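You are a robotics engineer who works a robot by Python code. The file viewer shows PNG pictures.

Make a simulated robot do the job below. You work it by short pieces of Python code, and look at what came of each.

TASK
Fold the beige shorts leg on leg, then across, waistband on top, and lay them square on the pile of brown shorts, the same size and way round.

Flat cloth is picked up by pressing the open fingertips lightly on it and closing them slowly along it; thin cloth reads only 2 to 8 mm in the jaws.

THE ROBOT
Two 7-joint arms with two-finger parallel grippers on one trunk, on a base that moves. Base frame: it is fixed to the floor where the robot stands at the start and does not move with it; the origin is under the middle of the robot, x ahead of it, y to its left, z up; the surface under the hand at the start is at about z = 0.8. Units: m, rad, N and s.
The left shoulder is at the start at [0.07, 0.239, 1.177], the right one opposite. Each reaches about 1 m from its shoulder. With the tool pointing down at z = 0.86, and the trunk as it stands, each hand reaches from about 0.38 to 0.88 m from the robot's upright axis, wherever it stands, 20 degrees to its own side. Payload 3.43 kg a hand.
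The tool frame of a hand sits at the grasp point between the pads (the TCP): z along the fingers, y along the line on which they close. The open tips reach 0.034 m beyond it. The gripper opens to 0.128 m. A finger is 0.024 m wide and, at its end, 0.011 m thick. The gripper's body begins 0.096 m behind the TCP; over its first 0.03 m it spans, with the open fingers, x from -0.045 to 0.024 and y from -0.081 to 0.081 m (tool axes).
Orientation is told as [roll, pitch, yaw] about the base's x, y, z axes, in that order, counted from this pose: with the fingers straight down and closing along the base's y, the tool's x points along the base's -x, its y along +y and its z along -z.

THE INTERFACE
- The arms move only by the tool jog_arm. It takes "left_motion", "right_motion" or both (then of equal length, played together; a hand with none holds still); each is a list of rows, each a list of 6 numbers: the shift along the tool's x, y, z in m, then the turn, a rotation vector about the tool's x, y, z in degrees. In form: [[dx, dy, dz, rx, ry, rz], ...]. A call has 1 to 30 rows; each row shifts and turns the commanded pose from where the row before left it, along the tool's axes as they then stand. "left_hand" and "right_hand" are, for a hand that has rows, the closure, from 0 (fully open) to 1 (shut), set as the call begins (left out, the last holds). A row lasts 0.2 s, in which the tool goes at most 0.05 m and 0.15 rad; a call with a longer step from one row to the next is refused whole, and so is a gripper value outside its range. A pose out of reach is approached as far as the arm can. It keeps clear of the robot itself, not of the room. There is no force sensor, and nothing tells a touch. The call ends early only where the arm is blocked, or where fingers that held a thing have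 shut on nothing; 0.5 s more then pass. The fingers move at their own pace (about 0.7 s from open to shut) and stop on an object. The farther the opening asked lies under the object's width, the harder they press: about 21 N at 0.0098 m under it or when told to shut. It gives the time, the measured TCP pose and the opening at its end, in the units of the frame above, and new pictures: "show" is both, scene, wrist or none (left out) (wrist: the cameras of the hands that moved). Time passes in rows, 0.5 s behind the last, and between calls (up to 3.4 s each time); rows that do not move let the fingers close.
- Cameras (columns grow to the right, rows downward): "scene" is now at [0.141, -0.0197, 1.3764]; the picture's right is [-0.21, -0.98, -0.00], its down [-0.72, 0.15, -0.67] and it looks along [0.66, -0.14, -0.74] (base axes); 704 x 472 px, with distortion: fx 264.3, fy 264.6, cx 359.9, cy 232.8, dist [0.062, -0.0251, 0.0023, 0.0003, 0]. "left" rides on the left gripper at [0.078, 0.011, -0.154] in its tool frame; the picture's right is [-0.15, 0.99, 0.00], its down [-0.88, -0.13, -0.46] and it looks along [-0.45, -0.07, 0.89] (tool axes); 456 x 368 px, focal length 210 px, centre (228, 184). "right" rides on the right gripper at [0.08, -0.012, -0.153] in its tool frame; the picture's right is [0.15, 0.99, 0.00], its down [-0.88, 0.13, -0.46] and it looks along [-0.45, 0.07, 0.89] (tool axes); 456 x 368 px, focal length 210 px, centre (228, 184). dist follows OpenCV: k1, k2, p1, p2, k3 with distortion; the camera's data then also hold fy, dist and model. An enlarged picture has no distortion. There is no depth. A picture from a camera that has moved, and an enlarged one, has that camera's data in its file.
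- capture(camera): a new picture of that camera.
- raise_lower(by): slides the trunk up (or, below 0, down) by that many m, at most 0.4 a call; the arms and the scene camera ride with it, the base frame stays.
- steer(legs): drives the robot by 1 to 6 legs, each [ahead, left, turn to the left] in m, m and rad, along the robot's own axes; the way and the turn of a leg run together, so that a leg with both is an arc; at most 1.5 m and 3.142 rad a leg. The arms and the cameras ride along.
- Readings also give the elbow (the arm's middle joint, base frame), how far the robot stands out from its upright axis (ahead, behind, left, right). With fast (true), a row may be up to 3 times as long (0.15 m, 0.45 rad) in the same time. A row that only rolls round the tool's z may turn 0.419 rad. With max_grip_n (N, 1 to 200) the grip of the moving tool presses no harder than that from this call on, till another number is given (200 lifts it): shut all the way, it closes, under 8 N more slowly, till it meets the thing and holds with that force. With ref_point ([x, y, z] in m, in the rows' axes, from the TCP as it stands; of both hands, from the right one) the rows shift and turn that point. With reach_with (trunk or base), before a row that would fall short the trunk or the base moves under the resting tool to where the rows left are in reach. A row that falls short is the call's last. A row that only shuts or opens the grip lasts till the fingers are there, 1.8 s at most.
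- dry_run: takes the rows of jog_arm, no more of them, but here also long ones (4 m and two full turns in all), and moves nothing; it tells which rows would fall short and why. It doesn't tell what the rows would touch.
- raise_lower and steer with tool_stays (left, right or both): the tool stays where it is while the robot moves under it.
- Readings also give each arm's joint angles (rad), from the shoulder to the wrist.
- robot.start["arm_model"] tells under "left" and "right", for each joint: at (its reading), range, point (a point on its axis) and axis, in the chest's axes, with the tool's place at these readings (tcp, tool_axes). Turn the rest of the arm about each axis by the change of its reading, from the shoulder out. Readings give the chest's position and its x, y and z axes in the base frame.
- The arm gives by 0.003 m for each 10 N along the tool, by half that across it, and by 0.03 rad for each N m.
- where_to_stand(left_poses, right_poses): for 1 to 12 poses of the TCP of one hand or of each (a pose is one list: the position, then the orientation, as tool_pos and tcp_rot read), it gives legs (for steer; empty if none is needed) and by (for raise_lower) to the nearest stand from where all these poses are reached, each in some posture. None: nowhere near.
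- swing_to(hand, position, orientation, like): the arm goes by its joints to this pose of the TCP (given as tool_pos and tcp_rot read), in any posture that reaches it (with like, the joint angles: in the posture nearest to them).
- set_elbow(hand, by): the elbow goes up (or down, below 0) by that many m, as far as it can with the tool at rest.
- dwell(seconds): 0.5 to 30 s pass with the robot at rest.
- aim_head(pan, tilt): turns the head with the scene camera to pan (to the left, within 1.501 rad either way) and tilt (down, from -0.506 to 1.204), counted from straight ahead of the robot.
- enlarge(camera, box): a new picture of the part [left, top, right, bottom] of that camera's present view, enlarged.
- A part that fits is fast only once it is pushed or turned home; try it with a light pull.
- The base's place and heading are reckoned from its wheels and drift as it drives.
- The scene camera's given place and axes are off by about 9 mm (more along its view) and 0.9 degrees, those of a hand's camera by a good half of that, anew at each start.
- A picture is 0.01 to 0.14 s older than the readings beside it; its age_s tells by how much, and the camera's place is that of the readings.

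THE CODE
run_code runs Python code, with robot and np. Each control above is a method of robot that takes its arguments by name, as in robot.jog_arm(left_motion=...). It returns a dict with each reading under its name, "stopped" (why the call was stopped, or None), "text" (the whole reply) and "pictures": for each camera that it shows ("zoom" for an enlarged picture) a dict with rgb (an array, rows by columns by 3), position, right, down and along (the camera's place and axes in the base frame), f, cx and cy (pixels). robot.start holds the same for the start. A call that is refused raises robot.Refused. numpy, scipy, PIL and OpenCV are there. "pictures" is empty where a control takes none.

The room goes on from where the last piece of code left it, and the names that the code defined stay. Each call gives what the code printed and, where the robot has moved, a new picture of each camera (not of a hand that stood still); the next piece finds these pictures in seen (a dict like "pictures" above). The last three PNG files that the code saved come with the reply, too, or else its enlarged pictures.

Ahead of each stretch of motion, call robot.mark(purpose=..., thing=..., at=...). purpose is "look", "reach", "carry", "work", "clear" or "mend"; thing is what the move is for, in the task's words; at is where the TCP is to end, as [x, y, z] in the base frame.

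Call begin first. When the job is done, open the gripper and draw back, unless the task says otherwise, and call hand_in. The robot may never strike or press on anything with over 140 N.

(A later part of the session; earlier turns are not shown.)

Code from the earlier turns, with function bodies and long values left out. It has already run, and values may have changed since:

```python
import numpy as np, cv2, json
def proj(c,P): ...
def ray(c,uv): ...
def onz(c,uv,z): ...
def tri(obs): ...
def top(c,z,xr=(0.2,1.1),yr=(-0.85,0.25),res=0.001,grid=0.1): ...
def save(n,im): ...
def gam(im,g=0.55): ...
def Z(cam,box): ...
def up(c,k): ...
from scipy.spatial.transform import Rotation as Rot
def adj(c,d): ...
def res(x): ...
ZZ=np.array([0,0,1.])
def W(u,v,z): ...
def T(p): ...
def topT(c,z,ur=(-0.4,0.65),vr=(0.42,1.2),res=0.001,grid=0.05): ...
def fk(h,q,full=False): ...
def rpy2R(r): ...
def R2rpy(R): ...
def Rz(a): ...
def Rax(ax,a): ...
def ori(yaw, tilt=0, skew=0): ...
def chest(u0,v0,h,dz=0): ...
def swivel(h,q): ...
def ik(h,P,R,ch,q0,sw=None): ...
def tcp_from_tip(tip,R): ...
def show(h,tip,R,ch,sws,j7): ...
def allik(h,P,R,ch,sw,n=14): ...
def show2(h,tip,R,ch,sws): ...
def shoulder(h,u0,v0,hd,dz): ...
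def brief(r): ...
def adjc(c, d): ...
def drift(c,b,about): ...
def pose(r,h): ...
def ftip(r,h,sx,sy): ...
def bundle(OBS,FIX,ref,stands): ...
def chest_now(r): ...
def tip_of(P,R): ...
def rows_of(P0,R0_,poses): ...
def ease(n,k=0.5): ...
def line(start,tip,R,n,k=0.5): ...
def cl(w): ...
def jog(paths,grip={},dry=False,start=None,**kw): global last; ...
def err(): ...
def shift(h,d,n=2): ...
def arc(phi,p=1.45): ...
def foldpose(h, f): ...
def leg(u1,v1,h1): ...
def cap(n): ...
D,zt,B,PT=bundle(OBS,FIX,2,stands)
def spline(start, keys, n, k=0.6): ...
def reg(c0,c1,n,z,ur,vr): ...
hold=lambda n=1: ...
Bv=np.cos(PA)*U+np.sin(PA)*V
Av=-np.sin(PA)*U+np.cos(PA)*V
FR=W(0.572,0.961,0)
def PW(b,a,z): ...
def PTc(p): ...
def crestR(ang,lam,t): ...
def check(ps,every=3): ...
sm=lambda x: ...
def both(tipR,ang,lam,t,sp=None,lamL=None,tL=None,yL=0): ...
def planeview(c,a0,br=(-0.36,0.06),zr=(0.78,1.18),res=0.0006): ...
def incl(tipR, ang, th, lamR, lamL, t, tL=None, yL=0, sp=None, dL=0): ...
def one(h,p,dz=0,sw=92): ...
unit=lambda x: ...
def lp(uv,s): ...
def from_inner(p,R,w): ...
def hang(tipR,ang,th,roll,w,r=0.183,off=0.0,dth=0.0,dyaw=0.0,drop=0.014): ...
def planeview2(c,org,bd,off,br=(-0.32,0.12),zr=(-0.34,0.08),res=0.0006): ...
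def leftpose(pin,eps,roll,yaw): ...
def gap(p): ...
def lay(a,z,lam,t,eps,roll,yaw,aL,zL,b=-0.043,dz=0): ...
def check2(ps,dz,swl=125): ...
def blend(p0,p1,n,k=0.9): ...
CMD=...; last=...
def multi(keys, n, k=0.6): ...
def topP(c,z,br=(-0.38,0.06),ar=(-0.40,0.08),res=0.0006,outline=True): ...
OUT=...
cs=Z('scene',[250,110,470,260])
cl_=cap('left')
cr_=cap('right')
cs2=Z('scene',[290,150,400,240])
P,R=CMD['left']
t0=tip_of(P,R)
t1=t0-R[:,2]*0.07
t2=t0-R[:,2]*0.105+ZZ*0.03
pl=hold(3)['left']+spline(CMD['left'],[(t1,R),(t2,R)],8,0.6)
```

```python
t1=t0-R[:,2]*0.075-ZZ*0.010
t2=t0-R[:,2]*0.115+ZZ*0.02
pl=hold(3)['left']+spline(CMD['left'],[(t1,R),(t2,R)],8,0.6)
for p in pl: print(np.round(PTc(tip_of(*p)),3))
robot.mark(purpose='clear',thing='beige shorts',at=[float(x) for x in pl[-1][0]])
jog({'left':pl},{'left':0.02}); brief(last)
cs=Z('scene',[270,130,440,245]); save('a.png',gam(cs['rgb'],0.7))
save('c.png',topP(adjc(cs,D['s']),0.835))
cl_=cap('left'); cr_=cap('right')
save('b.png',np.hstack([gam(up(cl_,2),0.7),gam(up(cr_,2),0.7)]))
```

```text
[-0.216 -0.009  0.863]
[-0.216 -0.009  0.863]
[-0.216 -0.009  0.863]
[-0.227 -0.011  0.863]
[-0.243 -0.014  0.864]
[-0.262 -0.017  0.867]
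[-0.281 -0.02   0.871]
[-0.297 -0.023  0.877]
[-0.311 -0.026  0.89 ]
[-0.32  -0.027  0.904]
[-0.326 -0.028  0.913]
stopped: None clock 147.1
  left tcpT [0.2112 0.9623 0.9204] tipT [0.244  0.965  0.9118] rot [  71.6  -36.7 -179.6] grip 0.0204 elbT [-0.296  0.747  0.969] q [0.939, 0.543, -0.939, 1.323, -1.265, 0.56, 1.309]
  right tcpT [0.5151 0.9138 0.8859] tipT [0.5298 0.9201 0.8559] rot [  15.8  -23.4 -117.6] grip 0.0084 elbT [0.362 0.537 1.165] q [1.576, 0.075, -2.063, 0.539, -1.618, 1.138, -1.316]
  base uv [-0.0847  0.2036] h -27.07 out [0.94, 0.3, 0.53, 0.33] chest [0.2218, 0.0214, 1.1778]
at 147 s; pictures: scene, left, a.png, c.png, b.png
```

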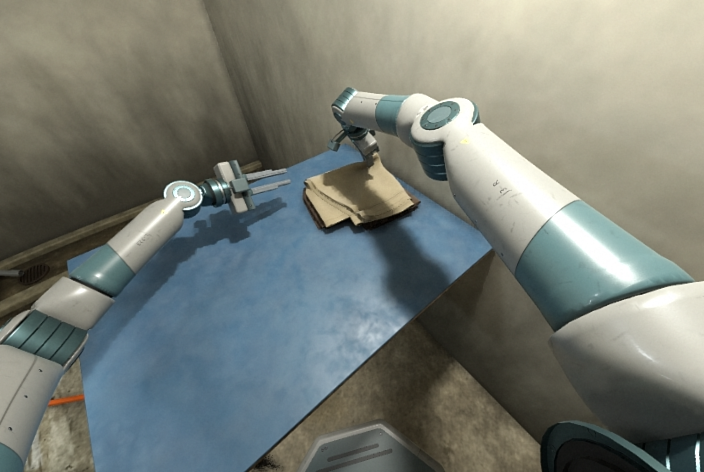

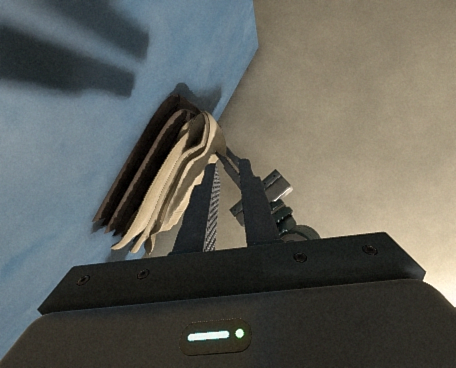

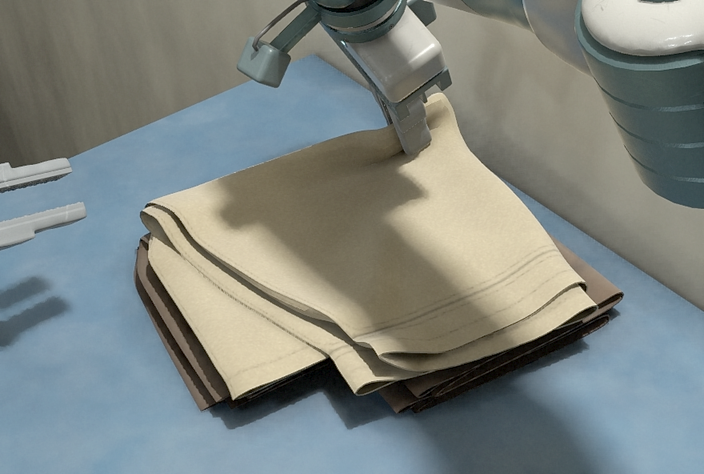

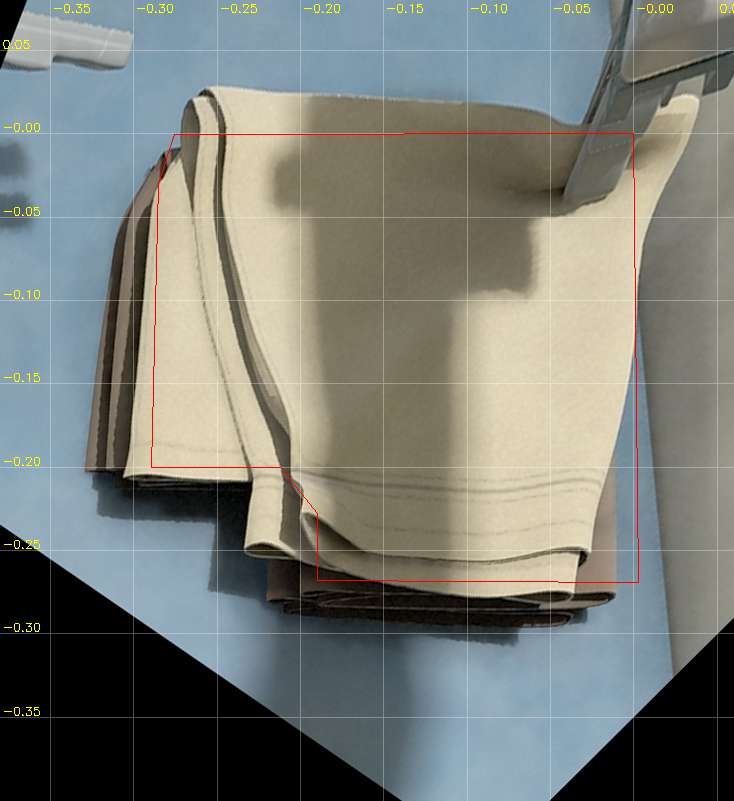

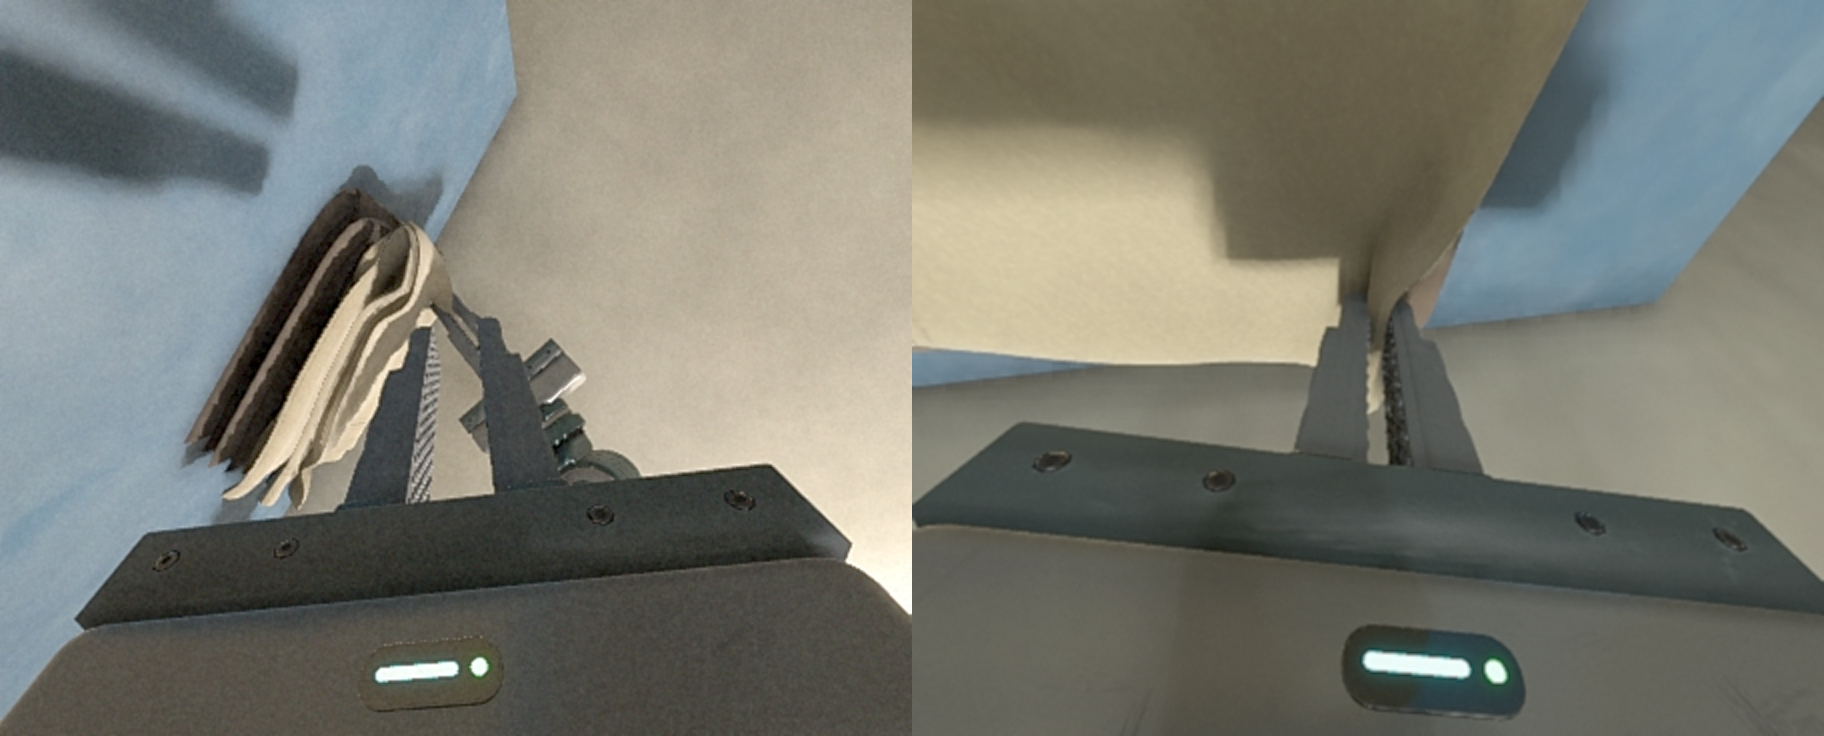

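```python
P,R=CMD['right']; t0=tip_of(P,R)
t1=t0-R[:,2]*0.045+Av*0.006
t2=PW(-0.095,-0.05,0.96)
pr=hold(3)['right']+spline(CMD['right'],[(t1,R),(t2,R)],8,0.6)
for p in pr: print(np.round(PTc(tip_of(*p)),3))
jog({'right':pr},dry=True)
check2([{'right':p,'left':CMD['left']} for p in pr[::2]],0,swl=125)
```

```text
[-0.037 -0.046  0.857]
[-0.037 -0.046  0.857]
[-0.037 -0.046  0.857]
[-0.04  -0.047  0.865]
[-0.046 -0.049  0.877]
[-0.053 -0.05   0.893]
[-0.063 -0.051  0.91 ]
[-0.073 -0.051  0.927]
[-0.082 -0.051  0.942]
[-0.09  -0.051  0.953]
[-0.095 -0.05   0.96 ]
dry: every row is in reach
[-0.326 -0.028  0.913] r e0.000 d0.756 sw80 elb[0.37 0.53 1.14] j567 [-1.9   1.21 -1.35] | l e0.000 d0.650 sw125 elb[-0.28  0.74  0.95] j567 [-1.36  0.63  1.33] |
[-0.326 -0.028  0.913] r e0.000 d0.756 sw80 elb[0.37 0.53 1.14] j567 [-1.9   1.21 -1.35] | l e0.000 d0.650 sw125 elb[-0.28  0.74  0.95] j567 [-1.36  0.63  1.33] |
[-0.326 -0.028  0.913] r e0.000 d0.749 sw80 elb[0.38 0.53 1.16] j567 [-1.9   1.26 -1.3 ] | l e0.000 d0.650 sw125 elb[-0.28  0.74  0.95] j567 [-1.36  0.63  1.33] |
[-0.326 -0.028  0.913] r e0.000 d0.741 sw80 elb[0.38 0.53 1.18] j567 [-1.9   1.32 -1.25] | l e0.000 d0.650 sw125 elb[-0.28  0.74  0.95] j567 [-1.36  0.63  1.33] |
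[-0.326 -0.028  0.913] r e0.000 d0.736 sw80 elb[0.38 0.53 1.2 ] j567 [-1.89  1.37 -1.22] | l e0.000 d0.650 sw125 elb[-0.28  0.74  0.95] j567 [-1.36  0.63  1.33] |
[-0.326 -0.028  0.913] r e0.000 d0.736 sw80 elb[0.38 0.53 1.21] j567 [-1.88  1.4  -1.21] | l e0.000 d0.650 sw125 elb[-0.28  0.74  0.95] j567 [-1.36  0.63  1.33] |
at 147 s; pictures: scene
```

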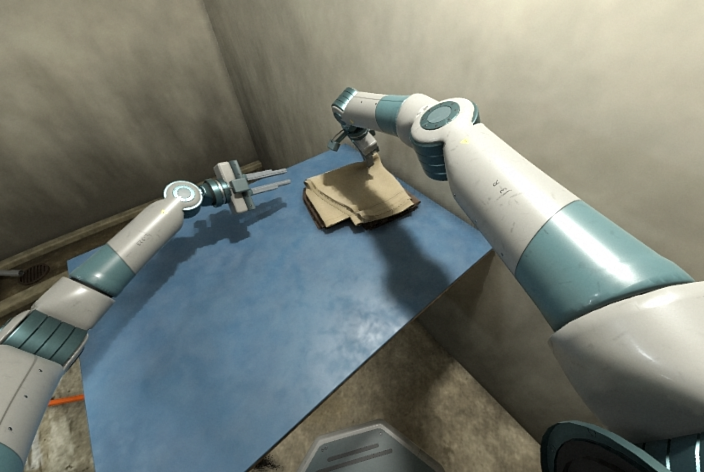

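```python
robot.mark(purpose='clear',thing='beige shorts',at=[float(x) for x in pr[-1][0]])
jog({'right':pr},{'right':0.055}); brief(last)
cs=Z('scene',[270,130,440,245]); save('a.png',gam(cs['rgb'],0.7))
save('c.png',topP(adjc(cs,D['s']),0.835))
cl_=cap('left'); cr_=cap('right')
save('b.png',np.hstack([gam(up(cl_,2),0.7),gam(up(cr_,2),0.7)]))
```

```text
stopped: None clock 151.0
  left tcpT [0.2107 0.9631 0.9205] tipT [0.2435 0.9658 0.9119] rot [  71.6  -36.7 -179.6] grip 0.0204 elbT [-0.296  0.747  0.969] q [0.937, 0.543, -0.937, 1.319, -1.264, 0.562, 1.306]
  right tcpT [0.4569 0.9148 0.9889] tipT [0.4714 0.9215 0.9589] rot [  16.6  -23.1 -117.9] grip 0.0546 elbT [0.367 0.527 1.249] q [1.772, 0.096, -2.077, 0.792, -1.576, 1.258, -1.161]
  base uv [-0.0847  0.2036] h -27.07 out [0.93, 0.3, 0.53, 0.34] chest [0.222, 0.0214, 1.1782]
at 151 s; pictures: scene, right, a.png, c.png, b.png
```

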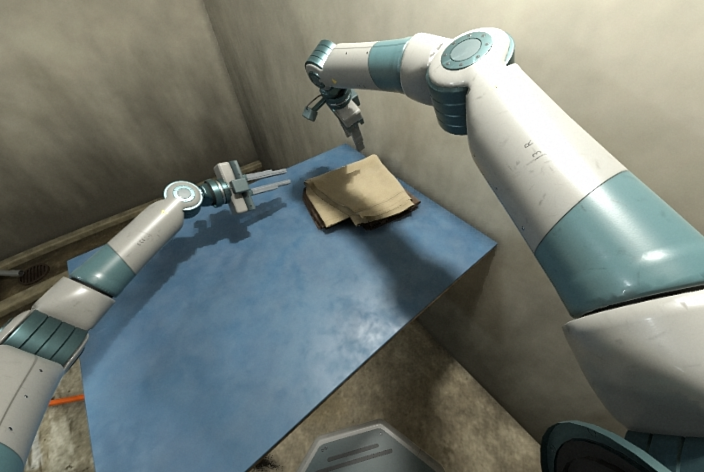

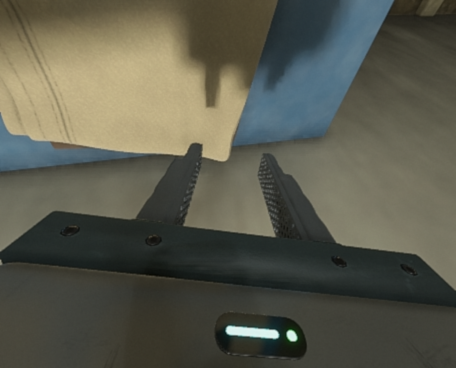

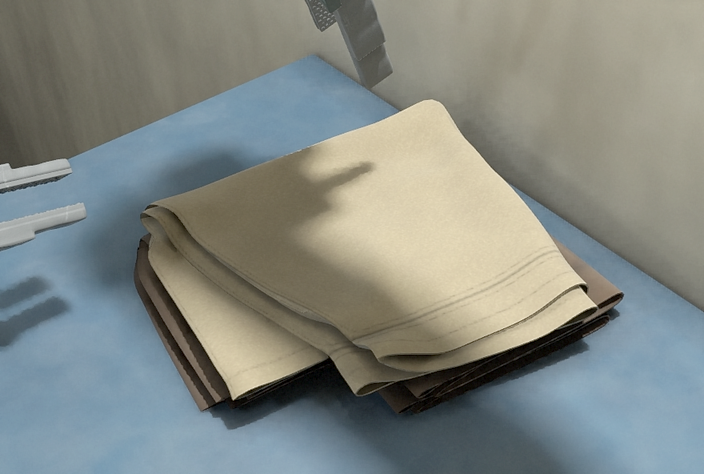

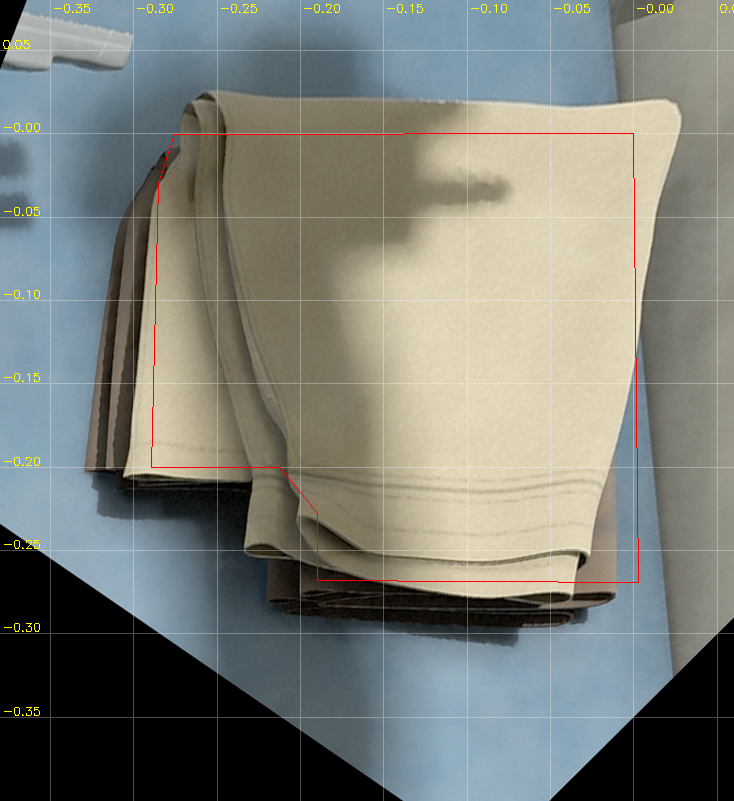

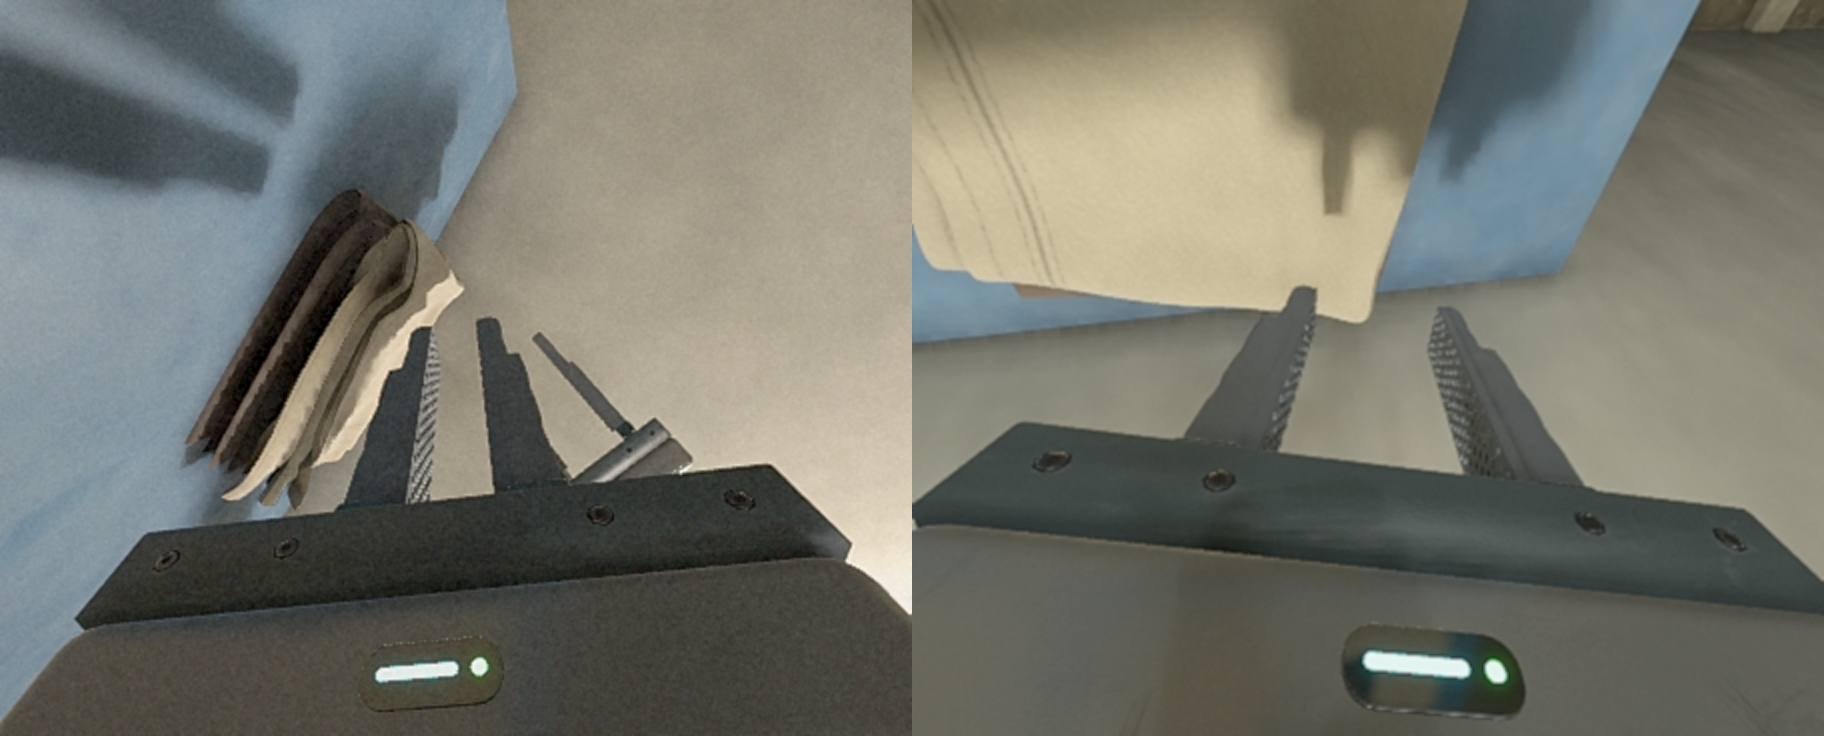

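```python
zl=Z('left',[80,80,250,270]); zr=Z('right',[0,0,300,200]); zs=Z('scene',[295,145,430,240])
save('a.png',gam(zl['rgb'],0.6)); save('b.png',gam(zr['rgb'],0.7)); save('c.png',gam(zs['rgb'],0.7))
print(zl['rgb'].shape,zr['rgb'].shape,zs['rgb'].shape)
print(OUT)
for c in (zl,zr,zs): print(PTc(c['position']))
```

```text
(368, 456, 3) (368, 456, 3) (474, 704, 3)
[array([-0.2759, -0.0007]), (0, 0), array([ 0.0027, -0.2691]), array([-0.1899, -0.2683]), (np.float64(-0.18991873235561865), -0.228), (-0.212, -0.2), array([-0.2894, -0.2   ]), (-0.285, -0.03)]
[-0.5288  0.0064  0.9212]
[-0.2455 -0.0958  1.0894]
[-0.5094 -0.6909  1.3781]
at 151 s; pictures: a.png, b.png, c.png
```

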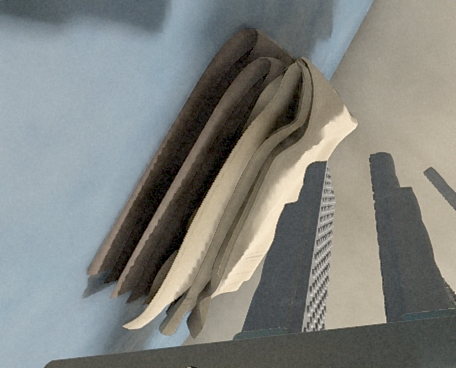

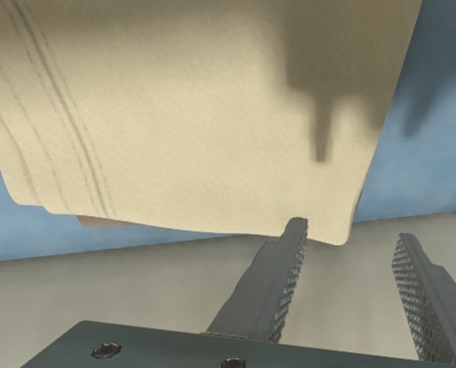

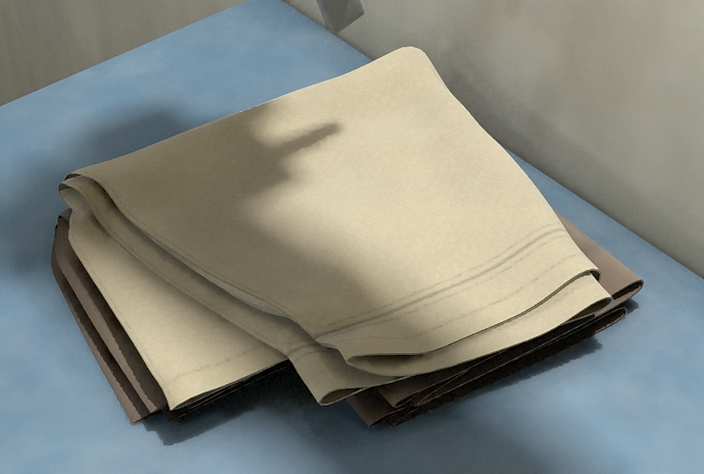

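```python
S=adjc(zs,D['s']); L=adjc(zl,D['l']); Rr=adjc(zr,D['r'])
def tp(name,obs):
    p,e=tri(obs); print(name,np.round(PTc(p),4),[float(x) for x in e]); return p
tp('far right top',[(S,(412,47)),(L,(357,124)),(Rr,(345,244))])
tp('far right top SL',[(S,(412,47)),(L,(357,124))])
tp('far right top SR',[(S,(412,47)),(Rr,(345,244))])
tp('far left',[(S,(70,176)),(L,(303,60))])
tp('hem corner',[(S,(171,409)),(L,(123,326))])
tp('B waist',[(S,(321,404)),(L,(164,334))])
tp('A waist',[(S,(348,361)),(L,(193,337))])
tp('pile low hem',[(S,(132,422)),(L,(88,274))])
tp('pile top hem',[(S,(160,409)),(L,(113,296))])
tp('waist centre top',[(S,(598,272)),(Rr,(45,210))])
tp('waist centre low',[(S,(611,298)),(Rr,(15,203))])
tp('pile NR',[(S,(642,283)),(Rr,(80,226))])
```

```text
far right top [-0.0024 -0.0217  0.8667] [0.002, 0.0004, 0.0017]
far right top SL [-0.0038 -0.0221  0.8664] [0.001, 0.001]
far right top SR [-0.0017 -0.0213  0.8658] [0.0018, 0.0018]
far left [-0.261   0.0114  0.8411] [0.0018, 0.0018]
hem corner [-0.304  -0.2022  0.8319] [0.0006, 0.0006]
B waist [-0.2332 -0.2523  0.8396] [0.0022, 0.0022]
A waist [-0.2148 -0.2521  0.861 ] [0.0004, 0.0004]
pile low hem [-0.3174 -0.1718  0.8017] [0.0008, 0.0008]
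pile top hem [-0.3043 -0.186   0.817 ] [0.0003, 0.0003]
waist centre top [-0.042  -0.2684  0.8519] [0.0006, 0.0006]
waist centre low [-0.0467 -0.2869  0.8477] [0.0012, 0.0012]
pile NR [-0.0008 -0.2699  0.824 ] [0.0016, 0.0016]
at 151 s; pictures: none, as the robot has not moved
```

```python
zs2=Z('scene',[335,175,425,235]); im=gam(zs2['rgb'],0.55)
save('a.png',cv2.resize(im,None,fx=2,fy=2,interpolation=cv2.INTER_CUBIC))
zl2=Z('left',[105,195,185,260]); save('b.png',cv2.resize(gam(zl2['rgb'],0.55),None,fx=2,fy=2,interpolation=cv2.INTER_CUBIC))
for j in robot.start['arm_model']['left']['joints'] if 'joints' in robot.start['arm_model']['left'] else [robot.start['arm_model']['left']]: print(j)
print(T(FR),T(Bv),T(Av))
```

```text
{'at': [1.73398, 0.49585, -1.42558, 1.80397, -1.37933, 1.75126, -1.80554], 'range': [[-1.15192, 2.96706], [-0.40143, 2.56563], [-2.56563, 2.56563], [0.03491, 2.51327], [-2.86234, 2.86234], [-2.00713, 2.00713], [-3.00197, 3.00197]], 'point': [[0.0658, 0.1643, 0.0005], [0.0658, 0.2405, 0.0004], [0.1772, 0.3017, 0.0191], [0.4517, 0.416, 0.07], [0.5071, 0.3215, 0.0959], [0.5593, 0.1026, 0.1375], [0.5596, 0.1025, 0.0825]], 'axis': [[0.0, -1.0, 0.0009], [-0.166, 0.0009, 0.9861], [-0.8673, -0.476, -0.1456], [0.2322, -0.1281, -0.9642], [-0.2279, 0.9565, -0.182], [0.9725, 0.2328, 0.0058], [-0.0063, 0.0011, 1.0]], 'slides': [False, False, False, False, False, False, False], 'tcp': [0.5608, 0.1023, -0.0985], 'tool_axes': [[-1.0, -0.0002, -0.0063], [-0.0002, 1.0, -0.0011], [0.0063, -0.0011, -1.0]]}
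[0.572 0.961 0.   ] [ 0.9954 -0.0958  0.    ] [0.0958 0.9954 0.    ]
at 151 s; pictures: a.png, b.png
```

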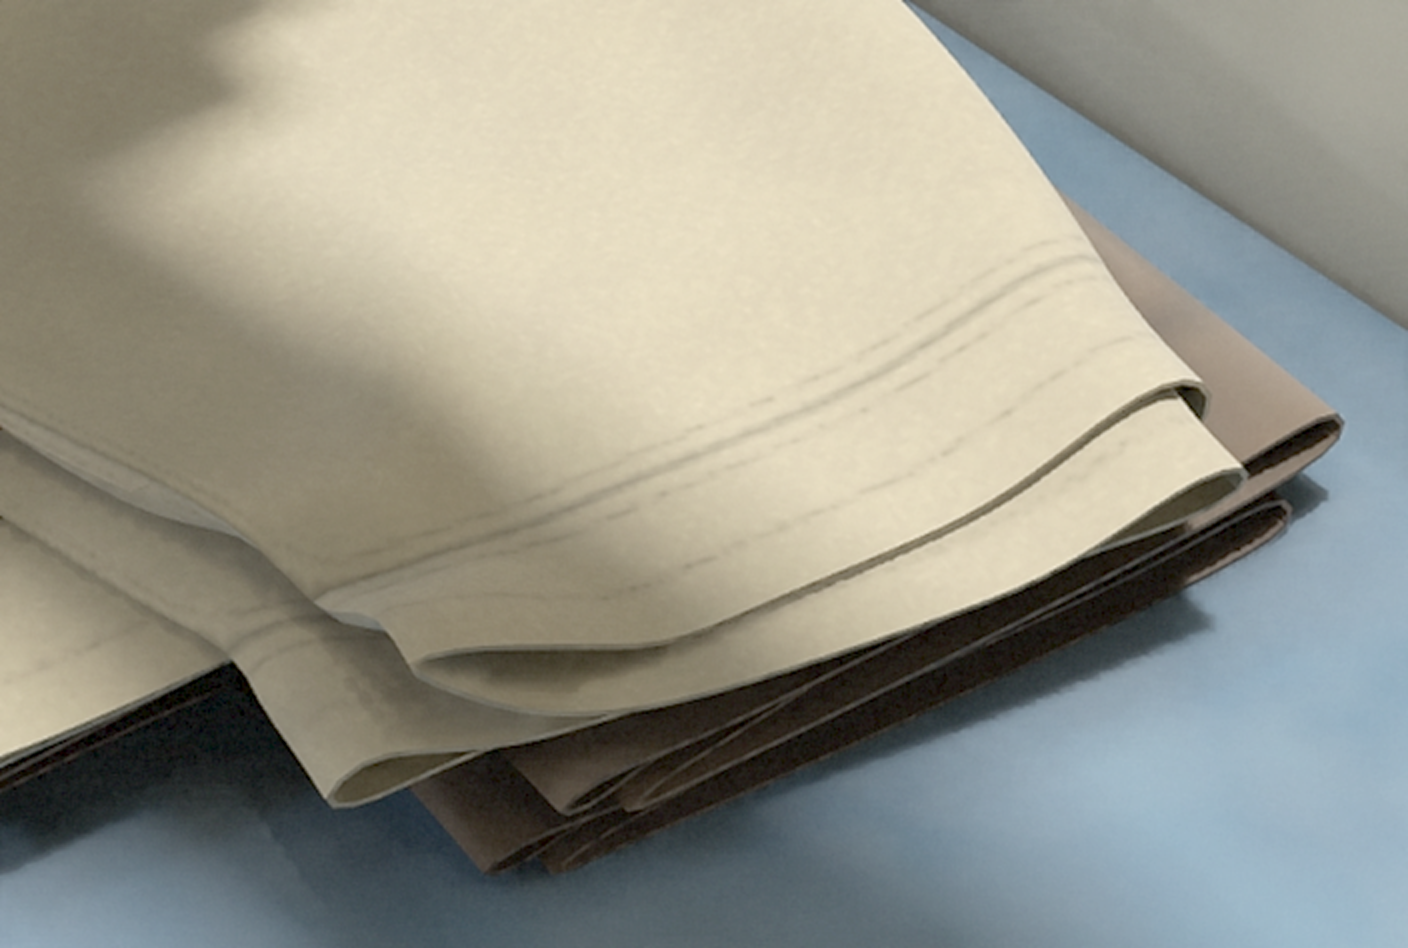

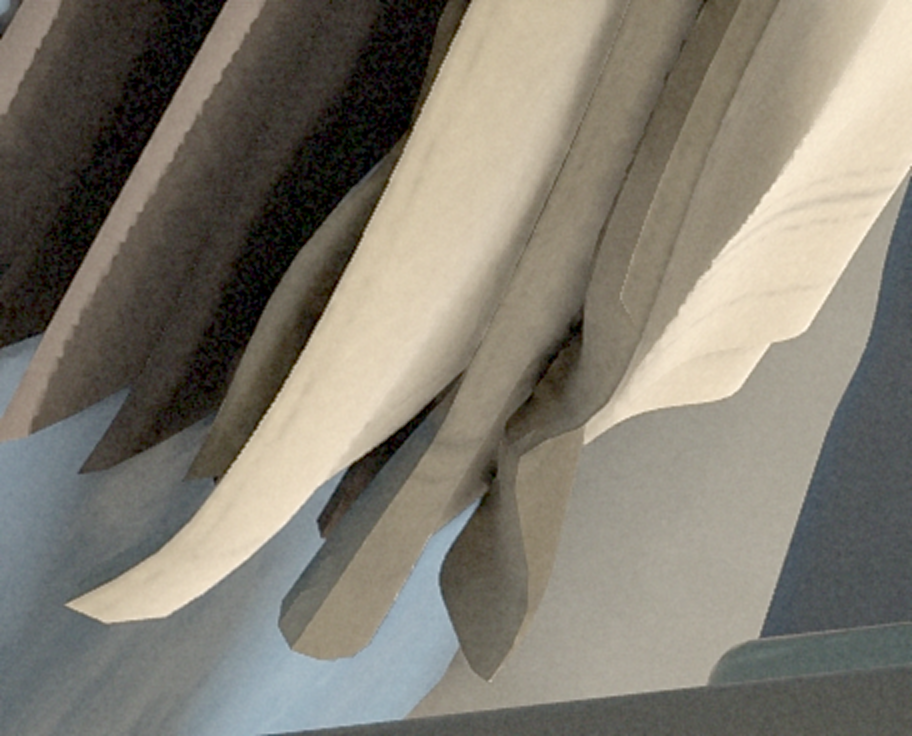

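```python
def wR(phi,pitch):
    hd=np.cos(np.radians(phi))*Av+np.sin(np.radians(phi))*Bv; p=np.radians(pitch)
    z=np.cos(p)*hd-np.sin(p)*ZZ; y=np.sin(p)*hd+np.cos(p)*ZZ
    return np.stack([np.cross(y,z),y,z],1)
def wp(b,a,z,phi,pitch):
    R=wR(phi,pitch); return (tcp_from_tip(PW(b,a,z),R),R)
cp,cR=chest_now(last)
for phi in (5,12,20,30):
  for sw in (80,100,125):
    q=np.array(last['left_joint angles']); s=''
    for (b,a,z,dp) in ((-0.075,-0.34,0.86,0),(-0.07,-0.262,0.846,0),(-0.03,-0.252,0.852,-8)):
        q,e,el,sw_=ik('left',*wp(b,a,z,phi+dp,27),(cp,cR),q,sw); pts=fk('left',q,True)[2]
        s+=' e%.3f d%.3f elb%s q%s |'%(e,np.linalg.norm(pts[5]-pts[1]),np.round(el,2),np.round(q,2))
    print(phi,sw,s)
print(swivel('left',np.array(last['left_joint angles'])))
```

```text
5 80  e0.055 d0.666 elb[0.07 0.6  1.04] q[ 1.19 -0.4  -1.49  1.22 -2.86  1.77  3.  ] | e0.043 d0.701 elb[0.07 0.6  1.04] q[ 1.21 -0.4  -1.51  1.02 -2.86  1.6   3.  ] | e0.078 d0.707 elb[0.07 0.61 1.05] q[ 1.22 -0.4  -1.46  0.98 -2.86  1.57  3.  ] |
5 100  e0.055 d0.666 elb[0.07 0.6  1.04] q[ 1.19 -0.4  -1.49  1.22 -2.86  1.77  3.  ] | e0.042 d0.701 elb[0.07 0.6  1.04] q[ 1.21 -0.4  -1.51  1.02 -2.86  1.6   3.  ] | e0.078 d0.707 elb[0.07 0.61 1.05] q[ 1.22 -0.4  -1.46  0.98 -2.86  1.57  3.  ] |
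5 125  e0.055 d0.666 elb[0.07 0.6  1.04] q[ 1.19 -0.4  -1.49  1.22 -2.86  1.77  3.  ] | e0.042 d0.701 elb[0.07 0.6  1.04] q[ 1.21 -0.4  -1.5   1.02 -2.86  1.6   3.  ] | e0.078 d0.707 elb[0.07 0.61 1.05] q[ 1.22 -0.4  -1.46  0.98 -2.86  1.57  3.  ] |
12 80  e0.040 d0.663 elb[0.07 0.6  1.04] q[ 1.19 -0.4  -1.52  1.24 -2.86  1.72  3.  ] | e0.030 d0.700 elb[0.07 0.6  1.04] q[ 1.21 -0.4  -1.54  1.03 -2.86  1.54  3.  ] | e0.060 d0.705 elb[0.07 0.61 1.05] q[ 1.22 -0.4  -1.49  0.99 -2.86  1.52  3.  ] |
12 100  e0.040 d0.663 elb[0.07 0.6  1.04] q[ 1.19 -0.4  -1.52  1.24 -2.86  1.72  3.  ] | e0.030 d0.700 elb[0.07 0.6  1.04] q[ 1.21 -0.4  -1.54  1.03 -2.86  1.54  3.  ] | e0.060 d0.705 elb[0.07 0.61 1.05] q[ 1.22 -0.4  -1.49  0.99 -2.86  1.52  3.  ] |
12 125  e0.040 d0.663 elb[0.07 0.6  1.04] q[ 1.19 -0.4  -1.52  1.24 -2.86  1.72  3.  ] | e0.030 d0.700 elb[0.07 0.6  1.04] q[ 1.21 -0.4  -1.54  1.03 -2.86  1.54  3.  ] | e0.060 d0.705 elb[0.07 0.61 1.05] q[ 1.22 -0.4  -1.49  0.99 -2.86  1.52  3.  ] |
20 80  e0.029 d0.660 elb[0.07 0.6  1.04] q[ 1.2  -0.4  -1.56  1.25 -2.86  1.66  3.  ] | e0.024 d0.696 elb[0.07 0.61 1.04] q[ 1.22 -0.39 -1.58  1.05 -2.86  1.47  3.  ] | e0.041 d0.705 elb[0.07 0.61 1.05] q[ 1.22 -0.4  -1.53  1.   -2.86  1.45  3.  ] |
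20 100  e0.029 d0.660 elb[0.07 0.6  1.04] q[ 1.2  -0.4  -1.56  1.25 -2.86  1.66  3.  ] | e0.024 d0.696 elb[0.07 0.61 1.04] q[ 1.21 -0.39 -1.58  1.05 -2.86  1.47  3.  ] | e0.041 d0.705 elb[0.07 0.61 1.05] q[ 1.22 -0.4  -1.53  1.   -2.86  1.45  3.  ] |
20 125  e0.029 d0.660 elb[0.07 0.6  1.04] q[ 1.2  -0.4  -1.56  1.25 -2.86  1.66  3.  ] | e0.024 d0.696 elb[0.07 0.61 1.04] q[ 1.21 -0.39 -1.58  1.05 -2.86  1.47  3.  ] | e0.041 d0.705 elb[0.07 0.61 1.05] q[ 1.22 -0.4  -1.53  1.   -2.86  1.45  3.  ] |
30 80  e0.023 d0.633 elb[0.05 0.63 1.04] q[ 1.21 -0.32 -1.6   1.39 -2.86  1.57  3.  ] | e0.018 d0.661 elb[0.04 0.65 1.04] q[ 1.23 -0.27 -1.62  1.25 -2.86  1.38  3.  ] | e0.020 d0.705 elb[0.07 0.61 1.05] q[ 1.23 -0.4  -1.59  1.   -2.86  1.36  3.  ] |
30 100  e0.023 d0.633 elb[0.05 0.63 1.04] q[ 1.21 -0.32 -1.6   1.39 -2.86  1.57  3.  ] | e0.018 d0.661 elb[0.04 0.65 1.04] q[ 1.23 -0.27 -1.61  1.25 -2.86  1.38  3.  ] | e0.020 d0.705 elb[0.07 0.61 1.05] q[ 1.23 -0.4  -1.59  1.   -2.86  1.36  3.  ] |
30 125  e0.023 d0.633 elb[0.05 0.63 1.04] q[ 1.21 -0.32 -1.6   1.39 -2.86  1.57  3.  ] | e0.018 d0.661 elb[0.04 0.65 1.04] q[ 1.23 -0.27 -1.61  1.25 -2.86  1.38  3.  ] | e0.020 d0.705 elb[0.07 0.61 1.05] q[ 1.23 -0.4  -1.59  1.   -2.86  1.36  3.  ] |
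119.48236263255971
at 151 s; pictures: none, as the robot has not moved
```

```python
for phi in (8,15,25,35):
  for sw in (90,110,125):
    q=np.array([1.0,0.1,-1.3,1.3,0.0,-1.3,0.0]); s=''
    for (b,a,z,dp) in ((-0.075,-0.34,0.86,0),(-0.07,-0.262,0.846,0),(-0.03,-0.252,0.852,-8)):
        q,e,el,sw_=ik('left',*wp(b,a,z,phi+dp,27),(cp,cR),q,sw); pts=fk('left',q,True)[2]
        s+=' e%.3f d%.2f elb%s q%s |'%(e,np.linalg.norm(pts[5]-pts[1]),np.round(el,2),np.round(q,2))
    print(phi,sw,s)
```

```text
8 90  e0.034 d0.65 elb[0.06 0.58 0.98] q[ 1.03 -0.4  -1.58  1.28 -0.05 -1.81  0.11] | e0.023 d0.69 elb[0.07 0.59 1.  ] q[ 1.1  -0.4  -1.58  1.08  0.01 -1.63  0.12] | e0.066 d0.70 elb[0.07 0.59 1.02] q[ 1.13 -0.4  -1.58  1.05  0.06 -1.61  0.17] |
8 110  e0.034 d0.65 elb[0.06 0.58 0.98] q[ 1.03 -0.4  -1.57  1.28 -0.06 -1.81  0.1 ] | e0.023 d0.69 elb[0.07 0.59 1.  ] q[ 1.09 -0.4  -1.57  1.08 -0.   -1.63  0.11] | e0.066 d0.70 elb[0.07 0.59 1.02] q[ 1.13 -0.4  -1.57  1.05  0.06 -1.61  0.17] |
8 125  e0.034 d0.65 elb[0.06 0.58 0.98] q[ 1.02 -0.4  -1.57  1.28 -0.07 -1.81  0.1 ] | e0.023 d0.69 elb[0.06 0.59 1.  ] q[ 1.08 -0.4  -1.56  1.08 -0.01 -1.63  0.1 ] | e0.066 d0.70 elb[0.07 0.59 1.01] q[ 1.13 -0.4  -1.57  1.05  0.05 -1.61  0.17] |
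15 90  e0.016 d0.65 elb[0.06 0.58 0.98] q[ 1.04 -0.4  -1.59  1.29 -0.06 -1.75  0.06] | e0.005 d0.69 elb[0.07 0.59 1.01] q[ 1.12 -0.4  -1.62  1.08  0.05 -1.57  0.1 ] | e0.048 d0.70 elb[0.07 0.59 1.01] q[ 1.13 -0.4  -1.58  1.05  0.04 -1.55  0.12] |
15 110  e0.016 d0.65 elb[0.06 0.58 0.98] q[ 1.02 -0.4  -1.58  1.29 -0.07 -1.75  0.05] | e0.005 d0.69 elb[0.06 0.59 1.  ] q[ 1.08 -0.4  -1.58  1.08 -0.01 -1.57  0.06] | e0.048 d0.70 elb[0.07 0.59 1.01] q[ 1.12 -0.4  -1.57  1.05  0.03 -1.55  0.11] |
15 125  e0.016 d0.65 elb[0.06 0.57 0.98] q[ 1.01 -0.4  -1.57  1.29 -0.09 -1.75  0.03] | e0.005 d0.69 elb[0.06 0.58 0.99] q[ 1.06 -0.4  -1.54  1.08 -0.06 -1.57  0.03] | e0.048 d0.70 elb[0.07 0.59 1.01] q[ 1.12 -0.4  -1.57  1.05  0.03 -1.55  0.11] |
25 90  e0.000 d0.64 elb[0.07 0.61 1.06] q[ 1.29 -0.4  -1.86  1.36  0.28 -1.63  0.28] | e0.000 d0.67 elb[0.06 0.63 1.06] q[ 1.28 -0.33 -1.83  1.23  0.24 -1.45  0.21] | e0.023 d0.70 elb[0.07 0.59 1.01] q[ 1.12 -0.4  -1.58  1.04  0.03 -1.45  0.04] |
25 110  e0.000 d0.64 elb[0.05 0.6  0.99] q[ 1.08 -0.36 -1.64  1.36  0.01 -1.66  0.04] | e0.000 d0.67 elb[0.04 0.62 0.99] q[ 1.09 -0.31 -1.59  1.23 -0.   -1.48 -0.01] | e0.023 d0.70 elb[0.07 0.59 1.01] q[ 1.12 -0.4  -1.57  1.04  0.02 -1.45  0.03] |
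25 125  e0.000 d0.64 elb[0.04 0.57 0.95] q[ 0.93 -0.36 -1.48  1.36 -0.2  -1.65 -0.14] | e0.000 d0.67 elb[0.03 0.59 0.95] q[ 0.95 -0.32 -1.41  1.23 -0.19 -1.46 -0.18] | e0.023 d0.70 elb[0.07 0.59 1.01] q[ 1.11 -0.4  -1.56  1.04  0.   -1.45  0.02] |
35 90  e0.000 d0.61 elb[0.05 0.65 1.06] q[ 1.3  -0.29 -1.85  1.49  0.22 -1.51  0.21] | e0.000 d0.64 elb[0.03 0.67 1.05] q[ 1.29 -0.23 -1.83  1.36  0.19 -1.33  0.14] | e0.000 d0.70 elb[0.08 0.61 1.06] q[ 1.26 -0.4  -1.8   1.05  0.24 -1.32  0.13] |
35 110  e0.000 d0.61 elb[0.02 0.63 0.99] q[ 1.08 -0.26 -1.63  1.49 -0.   -1.54 -0.05] | e0.000 d0.64 elb[0.01 0.65 0.99] q[ 1.09 -0.2  -1.58  1.36  0.   -1.35 -0.11] | e0.000 d0.70 elb[0.06 0.6  1.01] q[ 1.12 -0.39 -1.57  1.04  0.02 -1.35 -0.05] |
35 125  e0.000 d0.61 elb[0.01 0.6  0.94] q[ 0.92 -0.26 -1.46  1.49 -0.17 -1.53 -0.25] | e0.000 d0.64 elb[-0.    0.62  0.94] q[ 0.94 -0.21 -1.39  1.36 -0.15 -1.34 -0.29] | e0.000 d0.70 elb[0.06 0.57 0.97] q[ 0.99 -0.4  -1.38  1.04 -0.17 -1.34 -0.2 ] |
at 151 s; pictures: none, as the robot has not moved
```

```python
q0=np.array(last['left_joint angles']); PHI=38; PIT=27
hd=np.cos(np.radians(PHI))*Av+np.sin(np.radians(PHI))*Bv
G=PW(-0.07,-0.27,0.846)
pre=G-hd*0.06+ZZ*0.008
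Rg=wR(PHI,PIT)
q1,e,el,sw=ik('left',tcp_from_tip(pre,Rg),Rg,(cp,cR),np.array([1.08,-0.2,-1.6,1.5,0,-1.5,0]),112); print(q1.round(2),e,el,sw)
def fkw(q):
    p,r=fk('left',q); return cp+cR@p,cR@r
Pa,Ra=fkw(q0); dP=CMD['left'][0]-Pa; dR=Rot.from_matrix(CMD['left'][1]@Ra.T).as_rotvec(); print(dP,dR)
for s in np.linspace(0,1,11):
    q=q0+(q1-q0)*s; P,R=fkw(q); pts=fk('left',q,True)[2]
    print(round(s,1),PTc(tip_of(P,R)).round(3),'z',np.round([R[:,2]@Bv,R[:,2]@Av,R[2,2]],2),'y',np.round([R[:,1]@Bv,R[:,1]@Av,R[2,1]],2),'elb',T(cp+cR@pts[3]).round(2),'sw',round(swivel('left',q)))
```

```text
[ 1.05 -0.14 -1.59  1.61 -0.04 -1.5  -0.12] 5.336580087876886e-10 [-0.0181  0.6586  0.968 ] 111.9999441371895
[-0.0005 -0.0043 -0.0013] [ 0.0078 -0.0021 -0.0053]
0.0 [-0.33  -0.029  0.914] z [ 0.95  0.17 -0.25] y [0.08 0.64 0.76] elb [-0.3   0.75  0.97] sw 119
0.1 [-0.271 -0.05   0.95 ] z [ 0.97  0.2  -0.09] y [-0.04  0.58  0.81] elb [-0.27  0.75  0.96] sw 119
0.2 [-0.224 -0.069  0.978] z [0.97 0.26 0.03] y [-0.17  0.53  0.83] elb [-0.24  0.74  0.96] sw 119
0.3 [-0.185 -0.088  0.997] z [0.94 0.33 0.11] y [-0.26  0.49  0.83] elb [-0.21  0.74  0.96] sw 119
0.4 [-0.153 -0.107  1.003] z [0.9  0.41 0.14] y [-0.33  0.45  0.83] elb [-0.18  0.73  0.95] sw 118
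0.5 [-0.127 -0.129  0.997] z [0.86 0.49 0.11] y [-0.35  0.43  0.83] elb [-0.15  0.72  0.95] sw 118
0.6 [-0.107 -0.155  0.979] z [0.82 0.57 0.04] y [-0.32  0.41  0.85] elb [-0.12  0.71  0.95] sw 117
0.7 [-0.092 -0.188  0.952] z [ 0.78  0.63 -0.06] y [-0.25  0.39  0.89] elb [-0.09  0.7   0.96] sw 116
0.8 [-0.087 -0.226  0.92 ] z [ 0.72  0.67 -0.19] y [-0.11  0.39  0.91] elb [-0.07  0.69  0.96] sw 115
0.9 [-0.091 -0.27   0.886] z [ 0.65  0.69 -0.33] y [0.06 0.38 0.92] elb [-0.04  0.67  0.96] sw 114
1.0 [-0.107 -0.317  0.854] z [ 0.55  0.7  -0.45] y [0.28 0.36 0.89] elb [-0.02  0.66  0.97] sw 112
at 151 s; pictures: none, as the robot has not moved
```

```python
N=20
pl=[]; qs=[]
for s in ease(N,0.6):
    q=q0+(q1-q0)*s; bump=np.sin(np.pi*s); q[3]+=0.28*bump; q[0]+=0.0*bump; q[2]-=0.05*bump
    P,R=fkw(q); P=P+dP*(1-s); R=Rot.from_rotvec(dR*(1-s)).as_matrix()@R; pl.append((P,R)); qs.append(q)
Rr0=CMD['right'][1]
pr=line(CMD['right'],PW(-0.12,-0.11,1.10),Rr0,12,0.6); pr+= [pr[-1]]*(N-len(pr))
qr=np.array(last['right_joint angles'])
for (P,R),q,p2 in zip(pl,qs,pr):
    pts=fk('left',q,True)[2]
    qr,e,el,sw=ik('right',*p2,(cp,cR),qr,75)
    print(PTc(tip_of(P,R)).round(3),'z',np.round([R[:,2]@Bv,R[:,2]@Av,R[2,2]],2),'elb',T(cp+cR@pts[3]).round(2),'j6 %.2f'%q[5],'| R',PTc(tip_of(*p2)).round(3),el.round(2),qr[4:].round(2))
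rows=np.array(rows_of(*CMD['left'],pl)); print(np.linalg.norm(rows[:,:3],axis=1).round(3),np.linalg.norm(rows[:,3:],axis=1).round(1))
jog({'left':pl,'right':pr},dry=True)
```

```text
[-0.305 -0.043  0.926] z [ 0.96  0.16 -0.21] elb [-0.29  0.75  0.97] j6 0.51 | R [-0.096 -0.053  0.966] [0.38 0.53 1.22] [-1.8   1.37 -1.19]
[-0.281 -0.063  0.944] z [ 0.98  0.14 -0.15] elb [-0.28  0.75  0.96] j6 0.45 | R [-0.098 -0.056  0.975] [0.38 0.52 1.23] [-1.8   1.39 -1.18]
[-0.254 -0.088  0.964] z [ 0.99  0.13 -0.08] elb [-0.27  0.75  0.96] j6 0.37 | R [-0.1   -0.061  0.986] [0.39 0.52 1.24] [-1.79  1.41 -1.17]
[-0.227 -0.118  0.987] z [ 0.99  0.11 -0.01] elb [-0.26  0.75  0.96] j6 0.28 | R [-0.102 -0.067  1.   ] [0.39 0.52 1.25] [-1.79  1.43 -1.15]
[-0.2   -0.151  1.011] z [0.99 0.1  0.07] elb [-0.24  0.74  0.96] j6 0.18 | R [-0.105 -0.073  1.014] [0.4  0.51 1.26] [-1.78  1.45 -1.14]
[-0.177 -0.184  1.033] z [0.99 0.1  0.14] elb [-0.22  0.74  0.96] j6 0.06 | R [-0.107 -0.08   1.03 ] [0.4  0.51 1.27] [-1.77  1.47 -1.12]
[-0.156 -0.216  1.051] z [0.97 0.12 0.19] elb [-0.21  0.74  0.95] j6 -0.06 | R [-0.11  -0.087  1.046] [0.4  0.5  1.28] [-1.76  1.49 -1.11]
[-0.138 -0.243  1.063] z [0.96 0.15 0.23] elb [-0.19  0.73  0.95] j6 -0.19 | R [-0.113 -0.093  1.06 ] [0.41 0.5  1.29] [-1.75  1.51 -1.1 ]
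[-0.122 -0.266  1.067] z [0.95 0.19 0.24] elb [-0.17  0.73  0.95] j6 -0.33 | R [-0.115 -0.099  1.074] [0.41 0.49 1.3 ] [-1.73  1.53 -1.1 ]
[-0.107 -0.283  1.062] z [0.94 0.25 0.22] elb [-0.15  0.72  0.95] j6 -0.47 | R [-0.117 -0.104  1.085] [0.41 0.49 1.3 ] [-1.73  1.55 -1.09]
[-0.095 -0.294  1.048] z [0.93 0.31 0.17] elb [-0.13  0.72  0.95] j6 -0.60 | R [-0.119 -0.107  1.094] [0.41 0.49 1.31] [-1.72  1.56 -1.09]
[-0.084 -0.302  1.027] z [0.92 0.38 0.1 ] elb [-0.11  0.71  0.95] j6 -0.74 | R [-0.12 -0.11  1.1 ] [0.41 0.48 1.31] [-1.71  1.57 -1.09]
[-0.077 -0.306  1.001] z [0.9  0.44 0.01] elb [-0.1   0.7   0.95] j6 -0.87 | R [-0.12 -0.11  1.1 ] [0.41 0.48 1.31] [-1.71  1.57 -1.09]
[-0.074 -0.308  0.973] z [ 0.86  0.5  -0.08] elb [-0.08  0.69  0.96] j6 -0.99 | R [-0.12 -0.11  1.1 ] [0.41 0.48 1.31] [-1.71  1.57 -1.09]
[-0.075 -0.31   0.945] z [ 0.81  0.56 -0.17] elb [-0.06  0.69  0.96] j6 -1.11 | R [-0.12 -0.11  1.1 ] [0.41 0.48 1.31] [-1.71  1.57 -1.09]
[-0.079 -0.311  0.919] z [ 0.76  0.6  -0.25] elb [-0.05  0.68  0.96] j6 -1.21 | R [-0.12 -0.11  1.1 ] [0.41 0.48 1.31] [-1.71  1.57 -1.09]
[-0.086 -0.312  0.896] z [ 0.7   0.64 -0.32] elb [-0.04  0.67  0.96] j6 -1.30 | R [-0.12 -0.11  1.1 ] [0.41 0.48 1.31] [-1.71  1.57 -1.09]
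[-0.093 -0.314  0.878] z [ 0.64  0.67 -0.38] elb [-0.03  0.67  0.96] j6 -1.38 | R [-0.12 -0.11  1.1 ] [0.41 0.48 1.31] [-1.71  1.57 -1.09]
[-0.1   -0.316  0.864] z [ 0.59  0.69 -0.42] elb [-0.02  0.66  0.97] j6 -1.45 | R [-0.12 -0.11  1.1 ] [0.41 0.48 1.31] [-1.71  1.57 -1.09]
[-0.107 -0.317  0.854] z [ 0.55  0.7  -0.45] elb [-0.02  0.66  0.97] j6 -1.50 | R [-0.12 -0.11  1.1 ] [0.41 0.48 1.31] [-1.71  1.57 -1.09]
[0.027 0.035 0.041 0.045 0.047 0.046 0.042 0.036 0.029 0.024 0.022 0.023 0.025 0.026 0.025 0.024 0.021 0.017 0.014 0.01 ] [3.1 3.9 4.4 4.6 4.5 4.1 3.4 2.8 2.7 3.5 4.7 5.9 6.8 7.4 7.6 7.4 6.9 6.1 5.1 3.9]
dry: every row is in reach
at 151 s; pictures: scene
```

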